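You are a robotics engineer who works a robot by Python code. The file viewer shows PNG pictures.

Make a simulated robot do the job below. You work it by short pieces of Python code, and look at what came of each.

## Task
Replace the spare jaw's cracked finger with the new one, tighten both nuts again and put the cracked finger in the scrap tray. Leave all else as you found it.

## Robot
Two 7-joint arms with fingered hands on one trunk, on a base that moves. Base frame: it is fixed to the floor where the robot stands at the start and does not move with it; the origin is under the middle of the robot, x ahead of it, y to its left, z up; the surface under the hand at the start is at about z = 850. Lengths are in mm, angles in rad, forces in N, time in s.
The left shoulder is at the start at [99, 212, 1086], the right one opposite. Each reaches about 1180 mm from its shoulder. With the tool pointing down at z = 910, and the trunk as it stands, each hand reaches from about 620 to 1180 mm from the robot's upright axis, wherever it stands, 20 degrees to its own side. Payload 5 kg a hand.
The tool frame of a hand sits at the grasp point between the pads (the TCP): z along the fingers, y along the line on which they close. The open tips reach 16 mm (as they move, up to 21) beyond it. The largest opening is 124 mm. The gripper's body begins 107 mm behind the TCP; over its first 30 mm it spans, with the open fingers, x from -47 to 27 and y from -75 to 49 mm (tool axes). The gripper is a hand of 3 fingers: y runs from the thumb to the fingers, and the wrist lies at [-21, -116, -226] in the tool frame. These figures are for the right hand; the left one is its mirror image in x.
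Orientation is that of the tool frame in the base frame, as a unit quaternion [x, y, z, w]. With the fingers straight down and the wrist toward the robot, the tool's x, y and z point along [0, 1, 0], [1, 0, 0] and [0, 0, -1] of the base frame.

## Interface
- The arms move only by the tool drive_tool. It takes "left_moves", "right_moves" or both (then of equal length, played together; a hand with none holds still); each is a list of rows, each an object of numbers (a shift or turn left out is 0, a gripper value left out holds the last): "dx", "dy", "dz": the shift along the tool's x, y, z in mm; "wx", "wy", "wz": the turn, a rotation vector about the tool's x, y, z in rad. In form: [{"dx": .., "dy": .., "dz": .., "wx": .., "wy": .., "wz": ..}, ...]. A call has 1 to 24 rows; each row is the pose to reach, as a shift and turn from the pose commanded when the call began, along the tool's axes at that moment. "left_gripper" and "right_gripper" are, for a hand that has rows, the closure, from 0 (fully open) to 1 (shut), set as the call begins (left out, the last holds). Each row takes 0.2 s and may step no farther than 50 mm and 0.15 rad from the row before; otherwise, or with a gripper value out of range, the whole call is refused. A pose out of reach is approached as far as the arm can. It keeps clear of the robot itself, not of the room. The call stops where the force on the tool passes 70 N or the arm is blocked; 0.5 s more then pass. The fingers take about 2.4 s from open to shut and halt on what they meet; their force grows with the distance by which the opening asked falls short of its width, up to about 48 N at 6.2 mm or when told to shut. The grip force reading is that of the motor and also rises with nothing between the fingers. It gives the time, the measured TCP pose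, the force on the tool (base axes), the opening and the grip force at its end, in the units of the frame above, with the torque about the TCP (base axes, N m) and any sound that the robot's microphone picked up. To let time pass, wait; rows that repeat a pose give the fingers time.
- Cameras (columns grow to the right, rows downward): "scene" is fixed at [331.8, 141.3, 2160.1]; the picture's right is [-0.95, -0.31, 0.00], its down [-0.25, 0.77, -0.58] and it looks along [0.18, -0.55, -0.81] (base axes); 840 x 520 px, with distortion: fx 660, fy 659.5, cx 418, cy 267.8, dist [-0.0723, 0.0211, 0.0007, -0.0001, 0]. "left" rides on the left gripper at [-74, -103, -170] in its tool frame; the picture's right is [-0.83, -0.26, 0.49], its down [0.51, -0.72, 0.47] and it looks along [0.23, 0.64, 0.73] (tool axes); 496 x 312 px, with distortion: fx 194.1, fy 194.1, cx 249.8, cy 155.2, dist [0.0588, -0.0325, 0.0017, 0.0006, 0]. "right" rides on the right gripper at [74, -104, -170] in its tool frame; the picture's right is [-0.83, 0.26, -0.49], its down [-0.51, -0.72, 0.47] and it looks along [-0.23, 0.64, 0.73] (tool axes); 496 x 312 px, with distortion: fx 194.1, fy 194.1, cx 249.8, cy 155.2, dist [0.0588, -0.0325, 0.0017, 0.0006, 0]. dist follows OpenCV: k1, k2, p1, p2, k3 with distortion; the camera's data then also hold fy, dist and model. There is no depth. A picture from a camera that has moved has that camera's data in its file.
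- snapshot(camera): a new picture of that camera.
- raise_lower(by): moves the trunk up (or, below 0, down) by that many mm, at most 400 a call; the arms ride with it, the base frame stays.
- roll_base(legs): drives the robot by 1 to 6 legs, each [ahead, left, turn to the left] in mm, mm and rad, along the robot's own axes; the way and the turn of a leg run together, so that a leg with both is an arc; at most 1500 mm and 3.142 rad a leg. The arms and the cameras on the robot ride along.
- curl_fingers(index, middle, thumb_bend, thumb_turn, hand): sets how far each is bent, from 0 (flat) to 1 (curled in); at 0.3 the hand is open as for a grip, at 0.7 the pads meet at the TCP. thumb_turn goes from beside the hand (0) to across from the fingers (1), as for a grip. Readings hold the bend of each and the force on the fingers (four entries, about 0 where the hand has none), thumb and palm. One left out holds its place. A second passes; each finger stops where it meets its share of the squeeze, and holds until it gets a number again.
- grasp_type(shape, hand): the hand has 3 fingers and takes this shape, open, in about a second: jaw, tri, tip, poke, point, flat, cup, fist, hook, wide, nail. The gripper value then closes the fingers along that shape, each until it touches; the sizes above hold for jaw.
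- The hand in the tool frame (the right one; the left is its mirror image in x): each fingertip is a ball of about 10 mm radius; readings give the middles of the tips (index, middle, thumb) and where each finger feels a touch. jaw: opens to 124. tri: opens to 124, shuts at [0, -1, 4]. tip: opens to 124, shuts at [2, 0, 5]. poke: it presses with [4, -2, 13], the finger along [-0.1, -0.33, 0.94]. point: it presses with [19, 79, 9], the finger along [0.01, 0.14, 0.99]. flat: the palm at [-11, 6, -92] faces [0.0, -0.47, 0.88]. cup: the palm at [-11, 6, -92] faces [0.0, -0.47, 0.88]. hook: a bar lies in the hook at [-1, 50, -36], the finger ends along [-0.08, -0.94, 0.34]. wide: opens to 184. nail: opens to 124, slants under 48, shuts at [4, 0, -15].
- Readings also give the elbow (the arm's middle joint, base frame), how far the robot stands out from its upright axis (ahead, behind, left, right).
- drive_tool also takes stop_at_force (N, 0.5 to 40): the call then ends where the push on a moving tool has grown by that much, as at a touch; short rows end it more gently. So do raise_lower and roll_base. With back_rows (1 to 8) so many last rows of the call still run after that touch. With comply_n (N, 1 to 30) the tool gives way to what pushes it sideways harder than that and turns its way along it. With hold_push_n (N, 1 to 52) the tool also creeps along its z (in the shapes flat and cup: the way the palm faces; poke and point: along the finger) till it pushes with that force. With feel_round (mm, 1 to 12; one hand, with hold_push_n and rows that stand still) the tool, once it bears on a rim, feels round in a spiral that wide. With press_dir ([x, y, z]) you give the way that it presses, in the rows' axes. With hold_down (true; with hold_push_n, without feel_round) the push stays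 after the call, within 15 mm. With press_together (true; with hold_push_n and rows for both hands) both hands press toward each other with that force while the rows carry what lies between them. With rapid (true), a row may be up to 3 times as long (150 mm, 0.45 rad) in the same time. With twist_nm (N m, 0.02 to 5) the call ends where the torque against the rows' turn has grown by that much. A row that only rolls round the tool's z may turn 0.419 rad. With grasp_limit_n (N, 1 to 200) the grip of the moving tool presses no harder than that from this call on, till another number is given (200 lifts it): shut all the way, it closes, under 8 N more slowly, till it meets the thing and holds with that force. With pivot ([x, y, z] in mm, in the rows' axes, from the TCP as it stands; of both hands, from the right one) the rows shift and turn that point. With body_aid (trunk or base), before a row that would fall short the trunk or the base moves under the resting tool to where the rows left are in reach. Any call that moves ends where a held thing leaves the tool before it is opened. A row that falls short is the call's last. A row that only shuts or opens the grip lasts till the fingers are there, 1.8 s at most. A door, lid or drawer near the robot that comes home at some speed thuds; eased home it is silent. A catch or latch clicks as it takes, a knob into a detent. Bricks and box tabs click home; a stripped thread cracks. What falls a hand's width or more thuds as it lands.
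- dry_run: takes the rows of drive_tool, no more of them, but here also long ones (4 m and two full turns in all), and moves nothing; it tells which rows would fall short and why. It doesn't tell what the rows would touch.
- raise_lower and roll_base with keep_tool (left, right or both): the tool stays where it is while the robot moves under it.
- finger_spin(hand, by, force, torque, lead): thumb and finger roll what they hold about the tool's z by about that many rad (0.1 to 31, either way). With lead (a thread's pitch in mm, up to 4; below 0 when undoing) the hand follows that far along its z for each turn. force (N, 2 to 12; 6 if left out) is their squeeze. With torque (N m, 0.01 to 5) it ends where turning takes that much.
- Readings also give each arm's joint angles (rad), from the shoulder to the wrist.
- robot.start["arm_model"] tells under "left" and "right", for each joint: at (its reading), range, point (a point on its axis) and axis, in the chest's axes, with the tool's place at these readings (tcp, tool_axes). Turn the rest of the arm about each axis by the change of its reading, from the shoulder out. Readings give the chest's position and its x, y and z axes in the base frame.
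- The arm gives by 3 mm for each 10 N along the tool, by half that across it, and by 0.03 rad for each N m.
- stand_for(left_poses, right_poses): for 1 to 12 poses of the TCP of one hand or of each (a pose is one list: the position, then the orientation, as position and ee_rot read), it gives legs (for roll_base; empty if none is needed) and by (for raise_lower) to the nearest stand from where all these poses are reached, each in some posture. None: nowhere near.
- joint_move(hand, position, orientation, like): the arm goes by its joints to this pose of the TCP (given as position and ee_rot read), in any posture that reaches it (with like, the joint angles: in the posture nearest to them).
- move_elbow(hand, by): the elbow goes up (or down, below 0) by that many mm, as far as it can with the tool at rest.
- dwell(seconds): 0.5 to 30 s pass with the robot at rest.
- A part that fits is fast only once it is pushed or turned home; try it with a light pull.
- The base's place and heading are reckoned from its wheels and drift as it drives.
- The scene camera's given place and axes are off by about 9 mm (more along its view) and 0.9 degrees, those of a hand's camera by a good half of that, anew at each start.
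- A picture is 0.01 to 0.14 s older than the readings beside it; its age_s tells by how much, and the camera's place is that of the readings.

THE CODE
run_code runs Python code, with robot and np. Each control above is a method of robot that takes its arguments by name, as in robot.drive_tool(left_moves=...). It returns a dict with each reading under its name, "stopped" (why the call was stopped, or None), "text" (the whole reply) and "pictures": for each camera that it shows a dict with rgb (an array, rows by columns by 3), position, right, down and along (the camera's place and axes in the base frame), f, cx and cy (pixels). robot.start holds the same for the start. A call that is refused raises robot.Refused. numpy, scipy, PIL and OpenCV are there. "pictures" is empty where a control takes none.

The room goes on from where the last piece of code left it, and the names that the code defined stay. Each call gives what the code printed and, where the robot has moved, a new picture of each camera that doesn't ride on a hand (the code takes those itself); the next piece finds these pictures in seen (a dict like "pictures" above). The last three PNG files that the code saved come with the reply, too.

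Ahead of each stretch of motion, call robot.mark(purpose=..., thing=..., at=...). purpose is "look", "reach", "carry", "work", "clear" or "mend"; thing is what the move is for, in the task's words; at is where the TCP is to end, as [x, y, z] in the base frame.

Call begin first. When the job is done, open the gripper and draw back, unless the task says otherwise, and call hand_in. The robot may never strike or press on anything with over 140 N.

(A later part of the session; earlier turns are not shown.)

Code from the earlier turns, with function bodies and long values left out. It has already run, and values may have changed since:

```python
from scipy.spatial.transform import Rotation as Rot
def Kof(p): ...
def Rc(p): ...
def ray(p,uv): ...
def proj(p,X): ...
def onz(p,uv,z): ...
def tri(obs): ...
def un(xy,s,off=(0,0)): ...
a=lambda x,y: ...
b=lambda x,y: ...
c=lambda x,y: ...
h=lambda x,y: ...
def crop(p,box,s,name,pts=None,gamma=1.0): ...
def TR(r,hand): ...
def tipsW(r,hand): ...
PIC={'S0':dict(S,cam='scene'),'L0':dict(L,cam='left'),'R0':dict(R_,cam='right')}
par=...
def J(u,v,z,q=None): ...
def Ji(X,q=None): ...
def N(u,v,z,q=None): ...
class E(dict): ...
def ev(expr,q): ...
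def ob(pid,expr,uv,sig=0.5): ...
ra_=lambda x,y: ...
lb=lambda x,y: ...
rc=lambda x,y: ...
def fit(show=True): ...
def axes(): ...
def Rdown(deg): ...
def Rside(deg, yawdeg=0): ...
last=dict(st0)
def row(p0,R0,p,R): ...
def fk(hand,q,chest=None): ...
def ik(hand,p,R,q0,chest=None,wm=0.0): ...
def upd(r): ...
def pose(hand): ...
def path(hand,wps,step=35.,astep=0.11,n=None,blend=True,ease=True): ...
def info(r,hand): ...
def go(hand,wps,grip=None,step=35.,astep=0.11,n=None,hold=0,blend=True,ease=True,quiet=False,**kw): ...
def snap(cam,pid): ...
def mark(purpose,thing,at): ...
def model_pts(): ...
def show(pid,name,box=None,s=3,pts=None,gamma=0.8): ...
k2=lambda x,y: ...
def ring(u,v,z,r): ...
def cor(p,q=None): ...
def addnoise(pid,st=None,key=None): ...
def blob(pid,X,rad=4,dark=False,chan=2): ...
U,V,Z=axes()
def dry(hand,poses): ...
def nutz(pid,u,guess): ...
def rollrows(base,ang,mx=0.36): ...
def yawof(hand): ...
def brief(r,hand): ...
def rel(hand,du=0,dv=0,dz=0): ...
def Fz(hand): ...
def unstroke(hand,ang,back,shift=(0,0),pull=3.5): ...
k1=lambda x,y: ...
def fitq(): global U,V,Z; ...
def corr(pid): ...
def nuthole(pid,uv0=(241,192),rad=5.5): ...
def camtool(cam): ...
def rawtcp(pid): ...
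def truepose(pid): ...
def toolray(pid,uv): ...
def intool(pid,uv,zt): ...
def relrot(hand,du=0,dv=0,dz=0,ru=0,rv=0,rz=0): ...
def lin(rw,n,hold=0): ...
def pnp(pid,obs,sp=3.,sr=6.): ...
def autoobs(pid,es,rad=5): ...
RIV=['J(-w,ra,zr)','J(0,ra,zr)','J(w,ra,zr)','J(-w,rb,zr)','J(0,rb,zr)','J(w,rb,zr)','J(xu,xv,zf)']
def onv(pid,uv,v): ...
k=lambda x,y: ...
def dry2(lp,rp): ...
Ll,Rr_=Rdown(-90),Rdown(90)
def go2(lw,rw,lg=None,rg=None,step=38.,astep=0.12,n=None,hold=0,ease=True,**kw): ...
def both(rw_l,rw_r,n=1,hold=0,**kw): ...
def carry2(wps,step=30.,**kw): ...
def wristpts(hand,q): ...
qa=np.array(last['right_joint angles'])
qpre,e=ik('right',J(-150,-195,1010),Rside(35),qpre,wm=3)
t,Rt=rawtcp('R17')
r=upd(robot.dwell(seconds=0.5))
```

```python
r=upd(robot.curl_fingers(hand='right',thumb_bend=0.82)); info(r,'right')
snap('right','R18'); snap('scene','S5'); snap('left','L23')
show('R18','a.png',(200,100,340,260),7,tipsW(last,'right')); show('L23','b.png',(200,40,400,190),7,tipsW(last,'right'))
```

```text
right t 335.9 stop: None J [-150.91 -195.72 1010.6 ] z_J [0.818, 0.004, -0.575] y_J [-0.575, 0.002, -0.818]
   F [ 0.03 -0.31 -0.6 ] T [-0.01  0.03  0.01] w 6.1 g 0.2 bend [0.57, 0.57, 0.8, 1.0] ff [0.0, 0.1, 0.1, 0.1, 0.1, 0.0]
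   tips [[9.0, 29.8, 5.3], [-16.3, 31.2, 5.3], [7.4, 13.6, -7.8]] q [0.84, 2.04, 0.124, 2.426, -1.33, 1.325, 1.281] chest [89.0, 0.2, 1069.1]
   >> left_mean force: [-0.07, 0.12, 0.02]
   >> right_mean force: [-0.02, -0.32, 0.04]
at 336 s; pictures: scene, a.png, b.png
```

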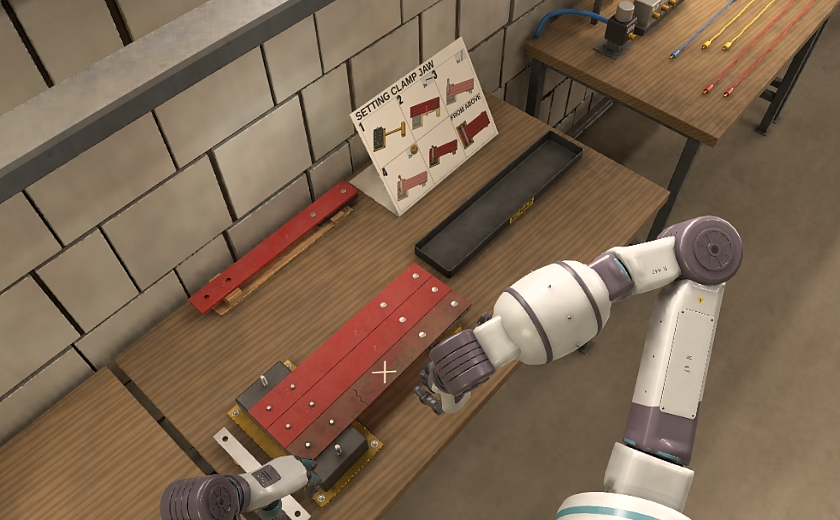

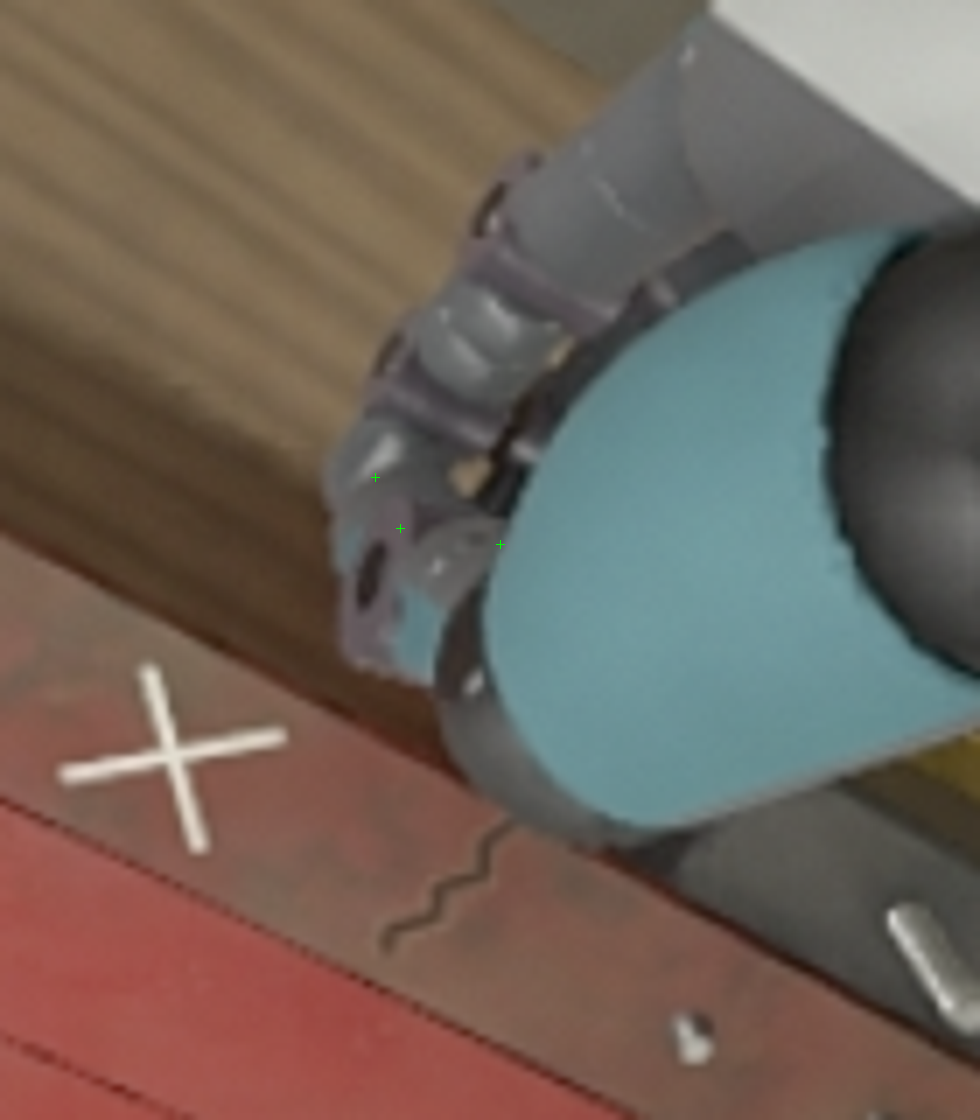

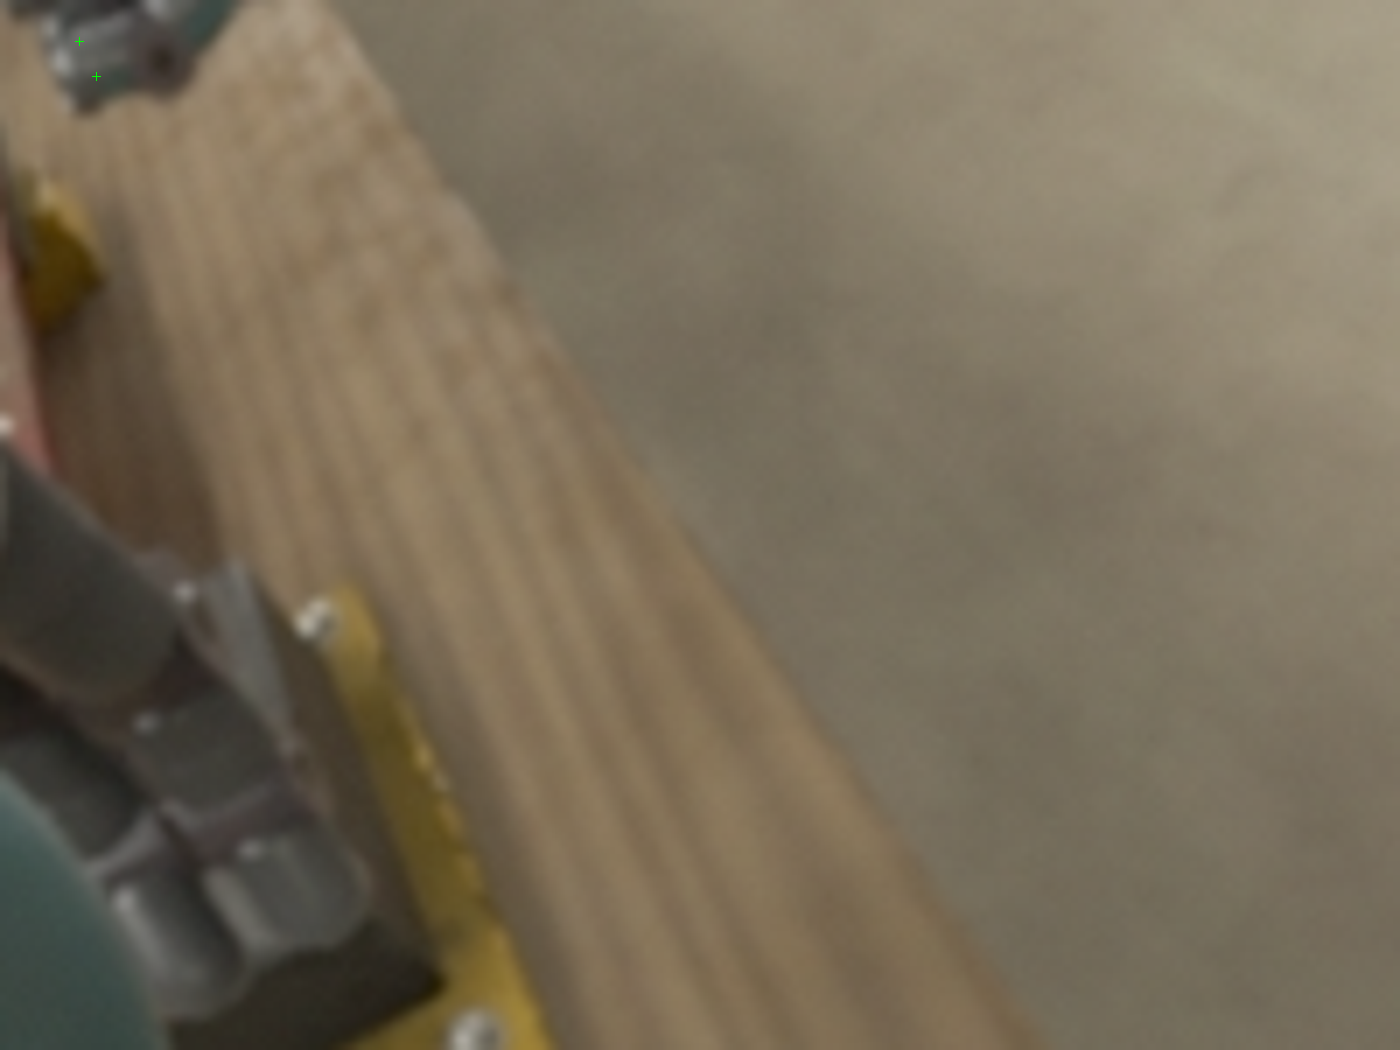

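```python
def tri_rays(rs):
    A=np.zeros((3,3));b_=np.zeros(3)
    for o,d in rs: M_=np.eye(3)-np.outer(d,d);A+=M_;b_+=M_@o
    X=np.linalg.solve(A,b_); return X,[round(float(np.linalg.norm(np.cross(X-o,d))),1) for o,d in rs]
tS,RS=truepose('R12')
def sray(uv):
    o,d=ray(cor(PIC['S2']),uv); return RS.T@(o-tS),RS.T@d
k=lambda x,y:un((x,y),7,(200,100)); ks=lambda x,y:un((x,y),11,(200,300))
print('PIP',tri_rays([toolray('R18',k(490,210)),sray(ks(480,945))]))
print('DIP',tri_rays([toolray('R18',k(385,350)),sray(ks(540,985))]))
print('thumb IP',tri_rays([toolray('R12',h(731,680)),sray(ks(860,620))]))
o,d=sray(ks(315,920)); print('mid PIP',o+d*(-4-o[0])/d[0])
# rack
def onu(pid,uv,u):
    o,d=ray(cor(PIC[pid]),uv); o=Ji(o); d=np.array([d@U,d@V,d[2]]); return o+d*(u-o[0])/d[0]
show('L13','a.png',(265,0,385,60),12,gamma=.7); show('S0','b.png',(280,170,370,260),13,gamma=.6); show('R0','c.png',(220,28,305,120),12,gamma=.6)
print([onu('R17',h(*uv),-88.2) for uv in[(262,365),(255,380),(0,205)]])
```

```text
PIP (array([ 21.59,  48.04, -41.06]), [0.4, 0.4])
DIP (array([ 19.43,  41.06, -10.85]), [0.5, 0.5])
thumb IP (array([  9.49, -45.9 , -18.32]), [0.1, 0.1])
mid PIP [ -4.    65.1  -42.45]
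[array([ -88.2 , -307.24,  895.32]), array([ -88.2 , -301.77,  909.41]), array([ -88.2 , -396.69,  901.25])]
at 336 s; pictures: a.png, b.png, c.png
```

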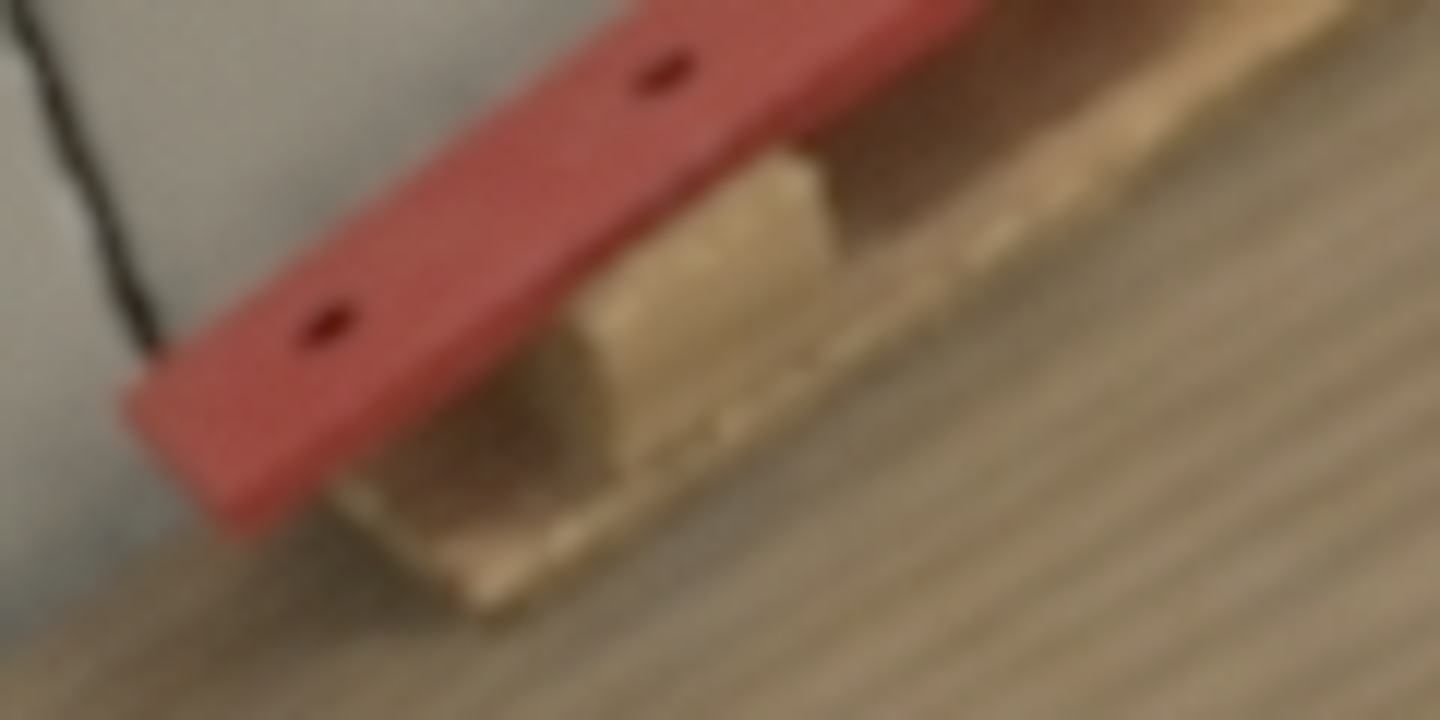

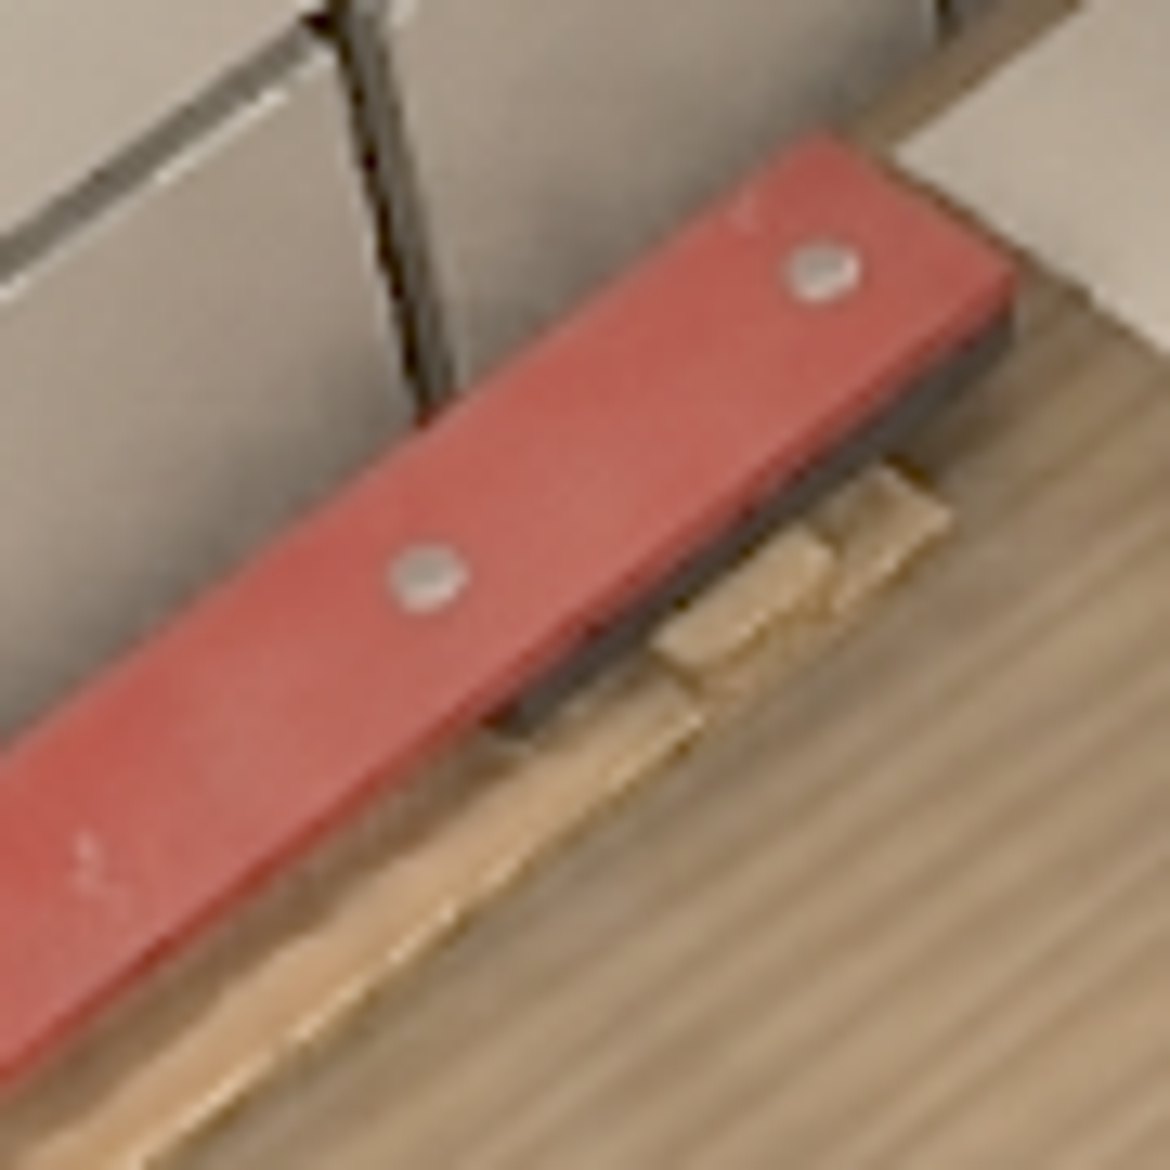

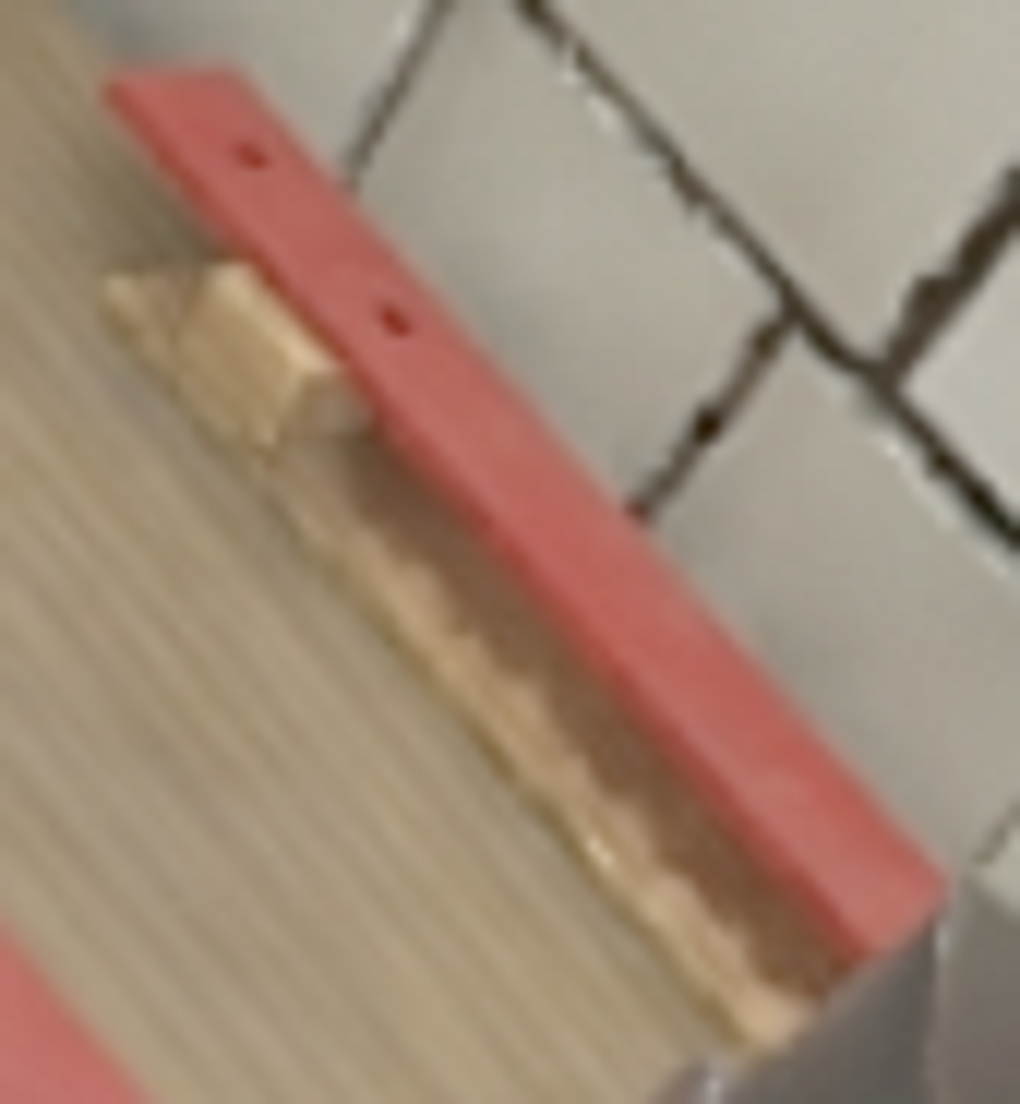

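```python
r=upd(robot.curl_fingers(hand='right',thumb_bend=0.62)); print(last['right_fingertips'])
TH=27
print(dry2([(J(-60,100,1000),Ll),(J(20,40,985),Ll)],[(J(-120,-207,927),Rside(TH)),(J(-49,-207,926),Rside(TH))]))
r=go2([(J(-100,120,995),Ll),(J(20,40,985),Ll)],[(J(-135,-205,945),Rside(30)),(J(-110,-207,926),Rside(TH))],step=30)
snap('right','R19'); snap('left','L24')
show('R19','a.png',pts=np.r_[model_pts()[1],tipsW(last,'right')]); show('L24','b.png',pts=np.r_[model_pts()[1],tipsW(last,'right')])
print([Ji(x) for x in tipsW(last,'right')],last['right_joint angles'])
```

```text
[[9.0, 29.8, 5.3], [-16.3, 31.2, 5.3], [1.4, -22.9, 4.0]]
every row is in reach
t 339.0 None J [ 22.13  40.98 985.  ] yaw -90 F [-0.31  0.19  0.3 ] Tz -0.06 w 43.5 ff 0.0 0.1
t 339.0 None J [-108.68 -207.21  925.4 ] yaw -180 F [ 0.53 -0.2  -0.2 ] Tz 0.01 w 38.5 ff 0.0 0.0
[array([-117.35, -216.25,  896.42]), array([-117.87, -190.96,  895.09]), array([ -94.83, -208.62,  944.08])] [0.745, 1.943, -0.037, 2.487, -1.766, 1.216, 1.428]
at 339 s; pictures: scene, a.png, b.png
```

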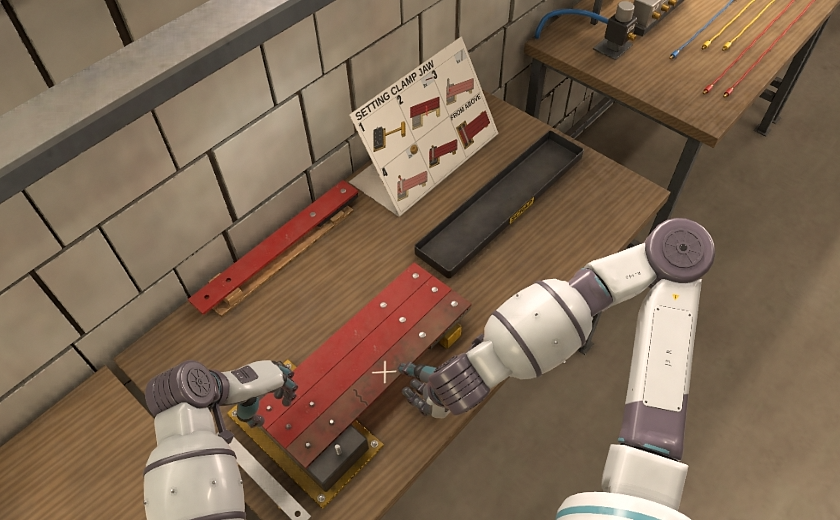

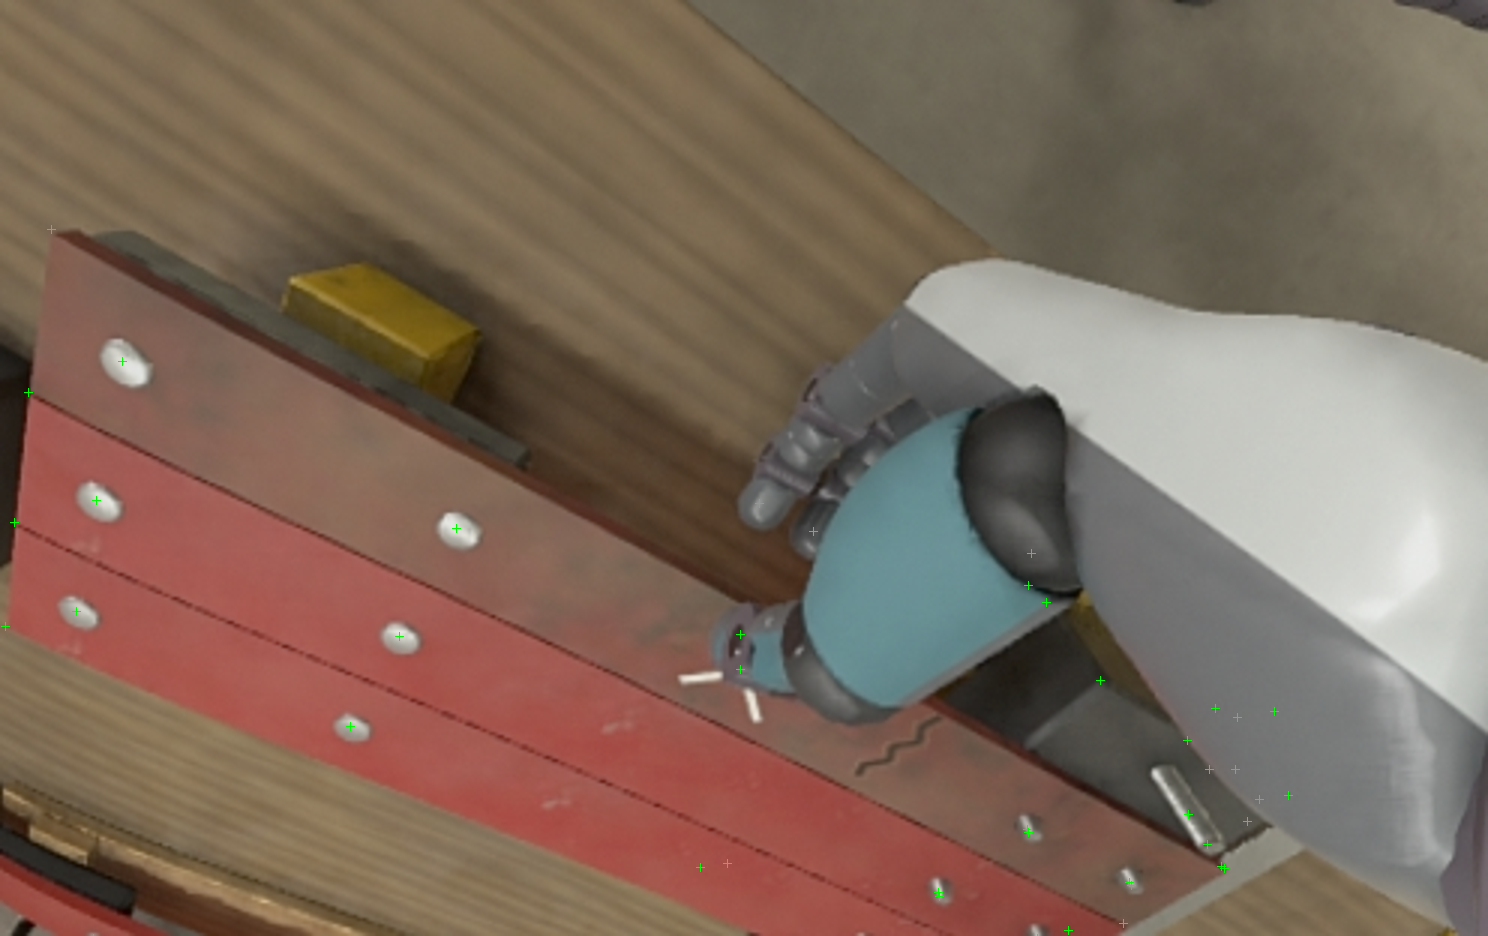

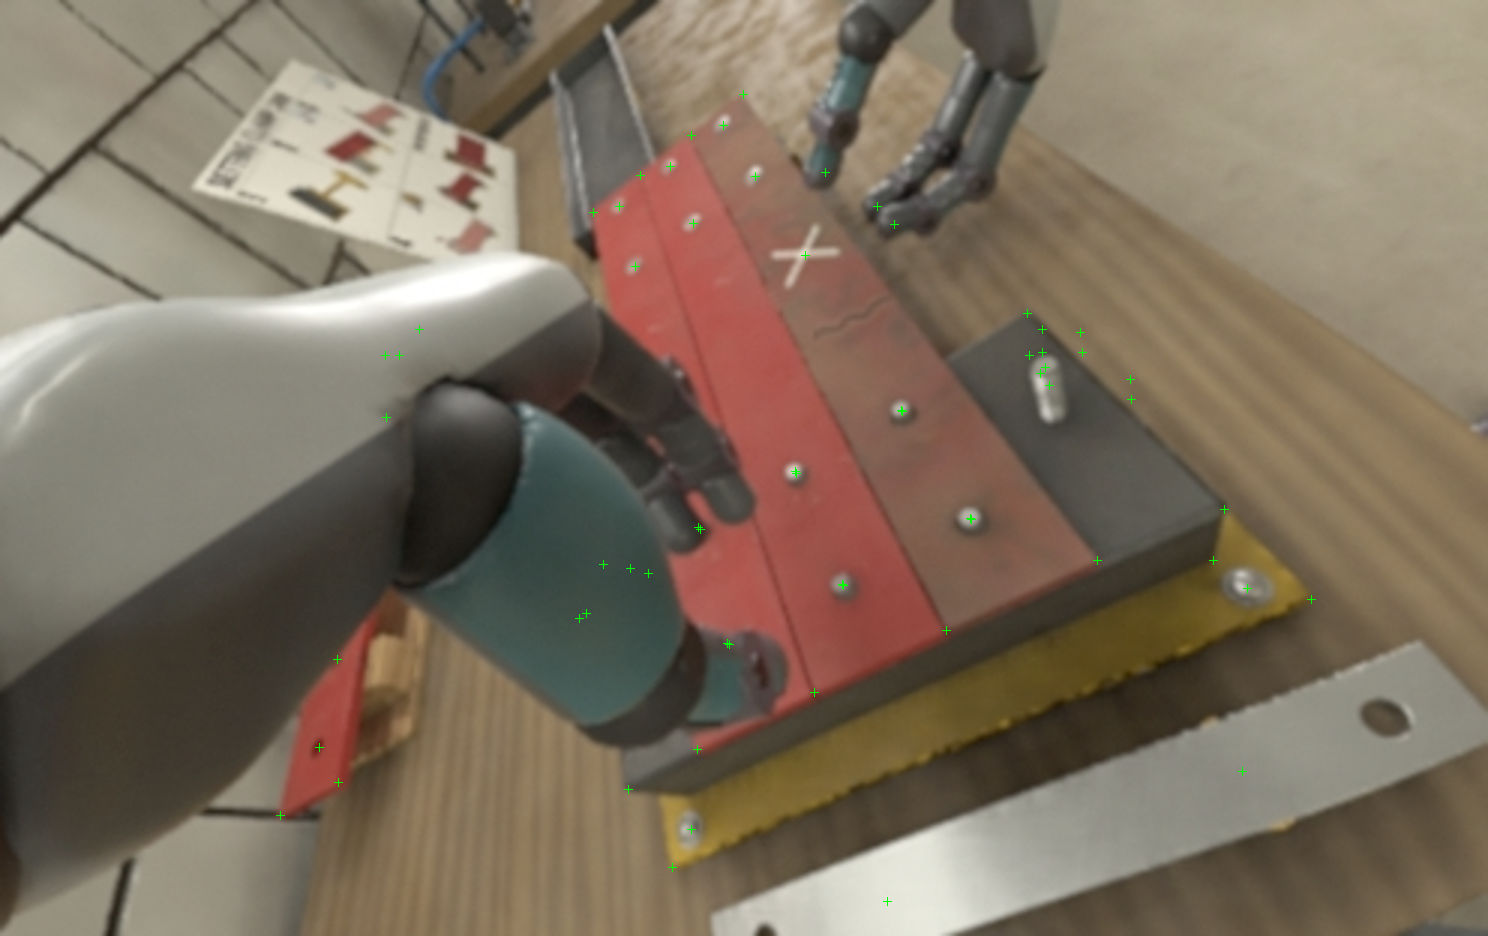

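```python
addnoise('R19'); addnoise('L24')
for e,c0 in autoobs('R19',RIV[:6],9): ob('R19',e,c0,.4)
for e,uv,sg in [('J(-w-hw,v1,zf)',h(52,231),.5),('J(-w/2,v1,zf)',h(29,393),.5),('J(w/2,v1,zf)',h(15,524),.5),('J(-w,-d,zpin)',h(1029,827),.6),('J(-w,d,zpin)',h(1130,880),.6),('J(0,-d,zpin)',h(940,890),.6)]: ob('R19',e,uv,sg)
for e,uv,sg in [('J(-w,-d,zpt)',h(901,409),.35),('J(0,-d,zpt)',h(794,471),.35),('J(-w,d,zpt)',h(969,517),.35),('J(0,d,zpt)',h(841,583),.4),('J(-su,sv,zs)',h(1247,587),.4),('J(su,sv,zs)',h(689,829),.4),('J(xu,xv,zf)',h(805,254),.35),('J(-w/2,v0,zf)',h(945,629),.5),('J(w/2,v0,zf)',h(813,693),.5),('J(-w-hw,v0,zf)',h(1098,559),.5),('N(0,d,nz)',h(319,746),.5)]: ob('L24',e,uv,sg)
for e,c0 in autoobs('L24',RIV[:6],4): ob('L24',e,c0,.5)
fitq()
print(Ji(truepose('R19')[0]),Ji(pose('right')[0]))
ue=-par['w']-par['hw']
for nm,uv in[('tip top',(52,231)),('tip bot',(78,231)),('pad end top',(93,236)),('pad end bot',(133,231)),('pad start bot',(529,450)),('pad start top',(521,471))]: print(nm,onu('R19',h(*uv),ue))
for uv in[(288,280),(424,362)]: print('support',Ji(onz(cor(PIC['R19']),h(*uv),893)))
show('R19','a.png',(10,65,190,170),8,gamma=.7)
```

```text
{'ox': 744.88, 'oy': -293.558, 'yaw': -0.423, 'zf': 917.697, 'zb': 908.226, 'zbar': 931.084, 'znut': 952.631, 'zpin': 922.211, 'zpl': 858.445, 's': 111.991, 'w': 59.008, 'd': 32.558, 'v0': 65.92, 'v1': -440.182, 'ra': -305.77, 'rb': -413.482, 'zr': 918.491, 'bu': 132.983, 'bv': 65.153, 'barL': 134.295, 'barW': 15.291, 'pu': 149.378, 'pv': 91.751, 'su': 135.205, 'sv': 79.789, 'zs': 858.742, 'nx': 1069.098, 'ny': -535.878, 'nyaw': -0.425, 'nz': 897.773, 'hw': 29.093, 'zt': 850.0, 'scene0': 0.66, 'scene1': -1.468, 'scene2': -10.342, 'scene3': -0.01, 'scene4': 0.011, 'scene5': -0.013, 'left0': 3.05, 'left1': 2.892, 'left2':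 5.708, 'left3': 0.008, 'left4': -0.002, 'left5': 0.009, 'right0': -0.474, 'right1': 2.379, 'right2': 2.482, 'right3': 0.008, 'right4': 0.005, 'right5': 0.002, 'bv2': 57.047, 'sv2': 71.697, 'pv2': 83.321, 'dv': 0.0, 'xu': -59.782, 'xv': -186.288, 'zpt': 923.87, 'zst': 943.161, 'au': -90.819, 'av': 133.462, 'az': 871.699, 'cu': 44.223, 'cv': 133.642}
[-108.11 -207.02  925.72] [-108.61 -207.25  925.4 ]
tip top [ -88.1  -440.12  917.65]
tip bot [ -88.1  -438.68  911.18]
pad end top [ -88.1  -435.66  909.61]
pad end bot [ -88.1  -435.79  896.23]
pad start bot [ -88.1  -300.29  896.97]
pad start top [ -88.1  -297.63  911.47]
support [ -98.51 -391.84  893.  ]
support [ -96.62 -345.24  893.  ]
at 339 s; pictures: a.png
```

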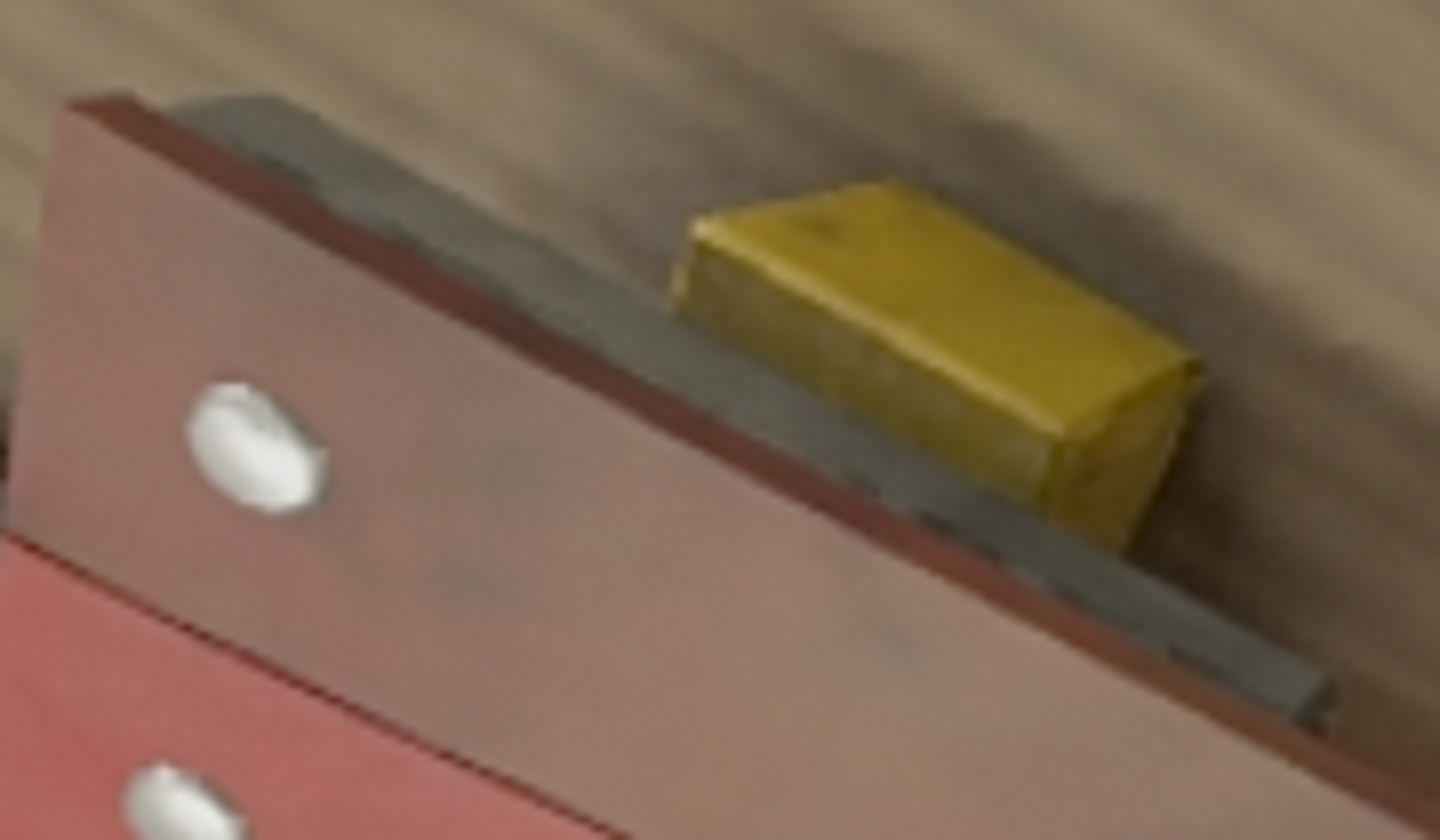

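```python
r=upd(robot.drive_tool(right_moves=[rel('right',20,-1,0),rel('right',45,-2,0),rel('right',59.5,-2,0.5)])); brief(r,'right')
r=upd(robot.drive_tool(right_moves=lin(rel('right',0,0,8),4),stop_at_force=3)); info(r,'right')
print([Ji(x) for x in tipsW(last,'right')])
```

```text
t 340.1 None J [ -49.46 -210.03  925.6 ] yaw 180 F [-0.11  0.5   1.1 ] Tz 0.0 w 38.5 ff 0.0 0.0
right t 341.4 stop: stopped in row 4 (right hand): the force on the tool changed by as much as was asked; the commanded pose now lies on the row's line, as far along as the tool got J [ -48.88 -210.1   930.1 ] z_J [0.894, -0.004, -0.448] y_J [-0.448, 0.0, -0.894]
   F [-1.36  0.59 -1.6 ] T [ 0.01 -0.08  0.  ] w 40.4 g 1.1 bend [0.55, 0.56, 0.62, 1.0] ff [1.9, 0.0, 0.0, 0.0, 0.0, 0.1]
   tips [[9.5, 32.0, 5.1], [-16.3, 31.2, 5.3], [1.4, -22.9, 4.0]] q [0.597, 1.953, 0.073, 2.344, -1.749, 1.173, 1.34] chest [89.0, 0.1, 1069.6]
   >> right_touch: [[10.7, 35.7, -26.1], -, -]
   >> right joints allow a turn about the tool's z of: [1.745, -1.92]
   >> stopped in row 4 (right hand): the force on the tool changed by as much as was asked; the commanded pose now lies on the row's line, as far along as the tool got
[array([ -58.69, -219.61,  899.22]), array([ -58.06, -193.81,  899.81]), array([ -35.06, -211.52,  948.79])]
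at 341 s; pictures: scene
```

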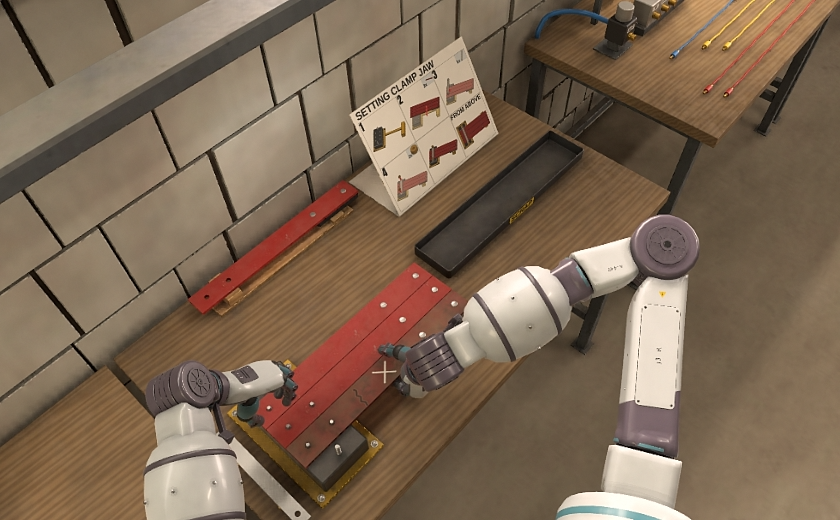

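```python
mark('carry','cracked finger',J(-49,-210,975))
r=upd(robot.drive_tool(right_moves=[rel('right',0,0,0.5)],grasp_limit_n=200))
r=upd(robot.curl_fingers(hand='right',index=0.63,middle=0.63,thumb_bend=0.92)); info(r,'right')
print([Ji(x) for x in tipsW(last,'right')])
snap('right','R20'); snap('left','L25')
show('R20','a.png'); show('L25','b.png',(210,0,350,110),9,pts=tipsW(last,'right'))
```

```text
right t 342.8 stop: None J [ -50.4  -208.92  932.5 ] z_J [0.899, -0.001, -0.438] y_J [-0.438, -0.011, -0.899]
   F [-0.02 -0.45  4.8 ] T [-0.23 -0.41  0.12] w 13.0 g 43.1 bend [0.53, 0.56, 0.71, 1.0] ff [27.4, 14.5, 0.0, 0.0, 44.4, 0.0]
   tips [[9.4, 35.7, 7.7], [-16.1, 29.2, 9.0], [8.0, 12.7, -11.1]] q [0.597, 1.958, 0.075, 2.349, -1.758, 1.175, 1.34] chest [87.8, -0.4, 1071.4]
   >> left_mean force: [-0.21, -0.06, -0.07]
   >> right_mean force: [-0.23, 0.01, 0.93]
   >> right_touch: [[10.6, 37.0, -25.1], [-14.9, 21.8, 6.7], [5.7, 18.3, -5.0]]
[array([ -59.09, -218.7 ,  897.13]), array([ -55.16, -193.14,  902.15]), array([ -65.92, -217.03,  926.03])]
at 343 s; pictures: scene, a.png, b.png
```

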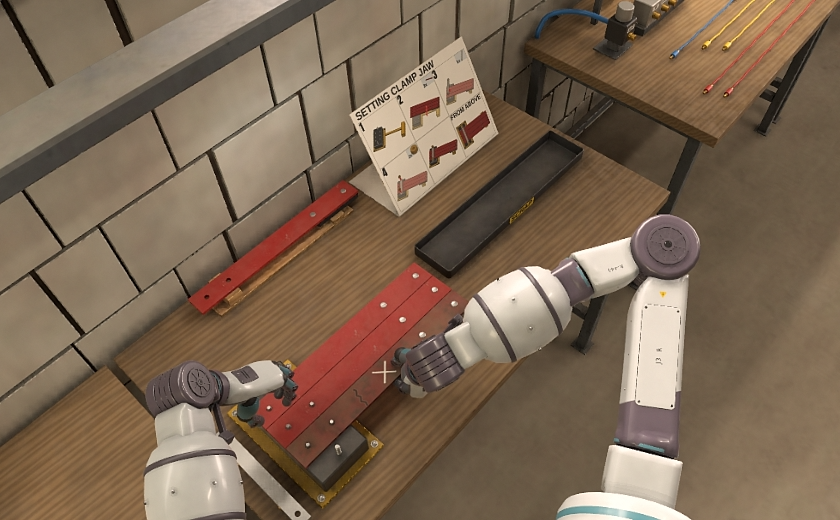

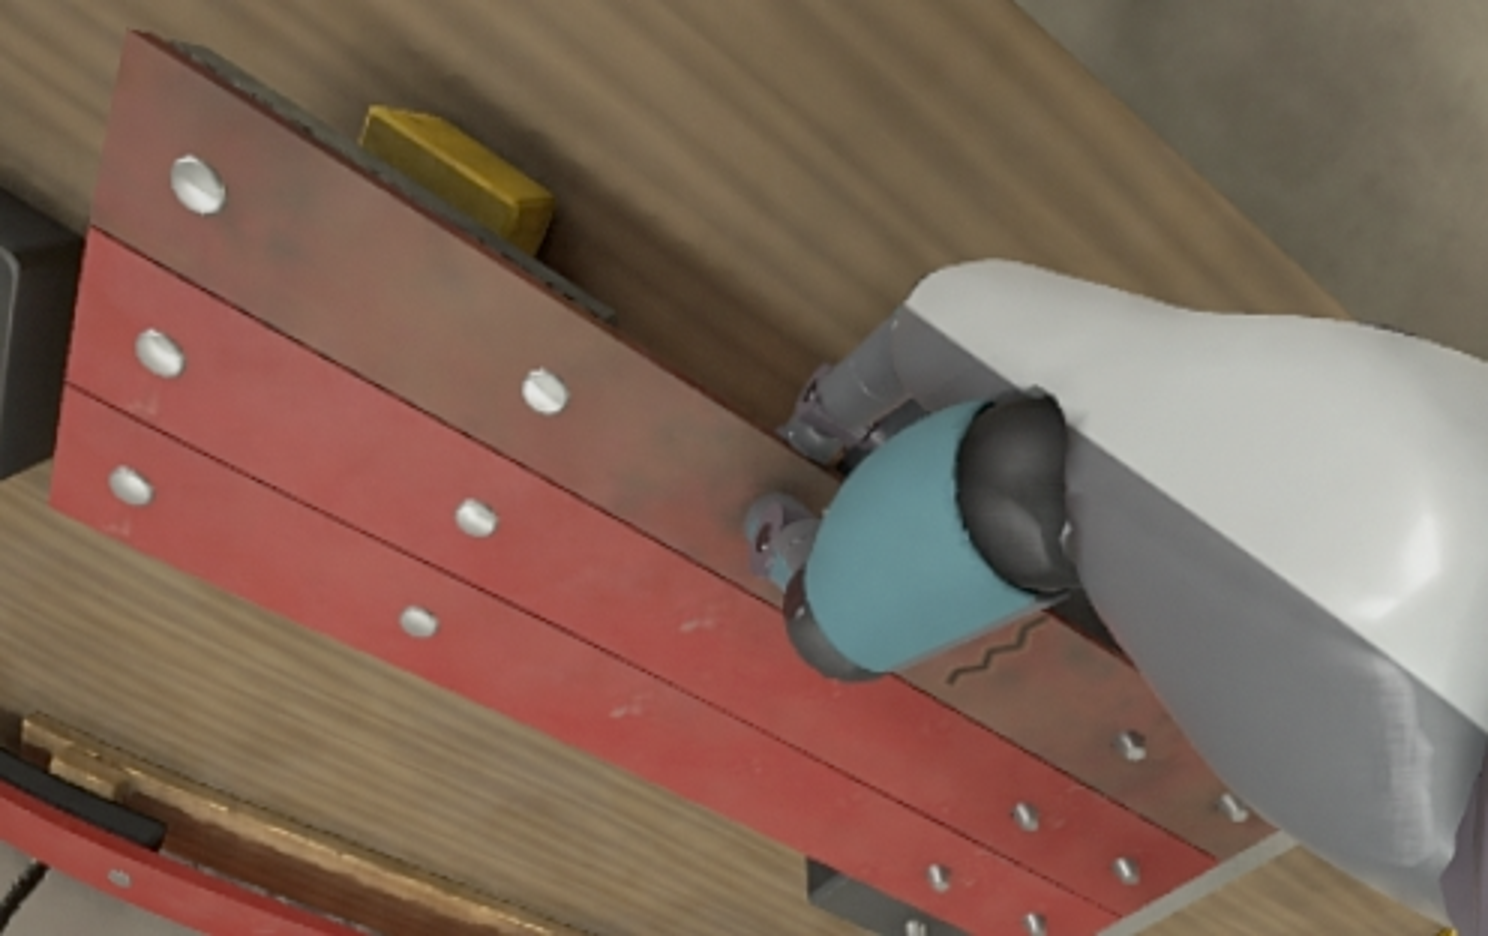

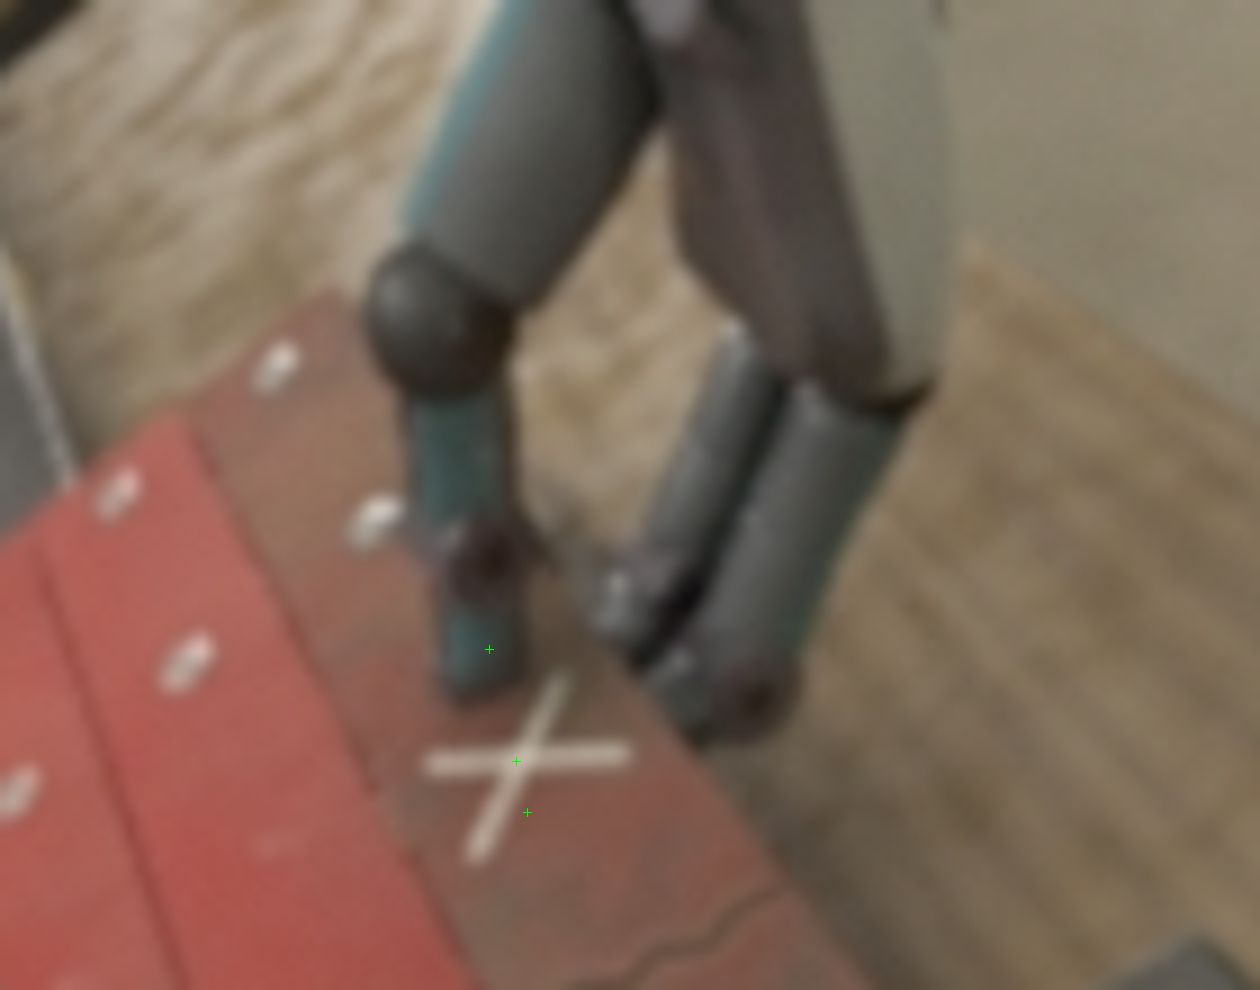

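```python
def about(hand,piv,du=0,dv=0,dz=0,ru=0,rv=0,rz=0):
    p0,R0=pose(hand); Rw=Rot.from_rotvec(np.radians(ru)*U+np.radians(rv)*V+np.radians(rz)*Z).as_matrix()
    return row(p0,R0,piv+Rw@(p0-piv)+du*U+dv*V+dz*Z,Rw@R0)
def touches(r,hand):
    import re
    for l in r['text'].split('\n'):
        if l.startswith(hand+'_touch'):
            p,R=pose(hand); return [Ji(p+R@np.array(eval(m))) for m in re.findall(r'\[[-\d\., ]+\]',l)]
r=upd(robot.drive_tool(right_moves=lin(about('right',J(-60,-209,914),dz=2,rv=-6),3,2))); info(r,'right')
print([Ji(x) for x in tipsW(last,'right')],touches(r,'right'))
```

```text
right t 344.0 stop: None J [ -51.99 -209.52  933.4 ] z_J [0.934, -0.003, -0.358] y_J [-0.358, -0.015, -0.934]
   F [ 0.45 -0.02  1.9 ] T [-0.35  0.09  0.15] w 11.1 g 37.6 bend [0.54, 0.55, 0.72, 1.0] ff [20.1, 17.0, 0.0, 0.1, 38.1, 0.0]
   tips [[8.5, 31.2, 6.0], [-15.5, 29.4, 8.9], [8.0, 14.1, -11.9]] q [0.628, 1.936, 0.033, 2.4, -1.89, 1.178, 1.412] chest [88.0, -0.2, 1071.3]
   >> left_mean force: [0.2, 0.15, 0.36]
   >> right_mean force: [0.88, -0.6, 2.74]
   >> right_touch: [[11.0, 36.3, -26.9], [-15.2, 23.0, 7.4], [7.8, 20.9, -10.0]]
   >> right joints allow a turn about the tool's z of: [1.571, -2.094]
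[array([ -57.53, -218.52,  902.25]), array([ -54.24, -194.5 ,  902.53]), array([ -68.13, -217.7 ,  924.61])] [array([ -90.07, -220.99,  909.3 ]), array([ -53.35, -194.7 ,  909.04]), array([ -68.79, -217.61,  917.58])]
at 344 s; pictures: scene
```

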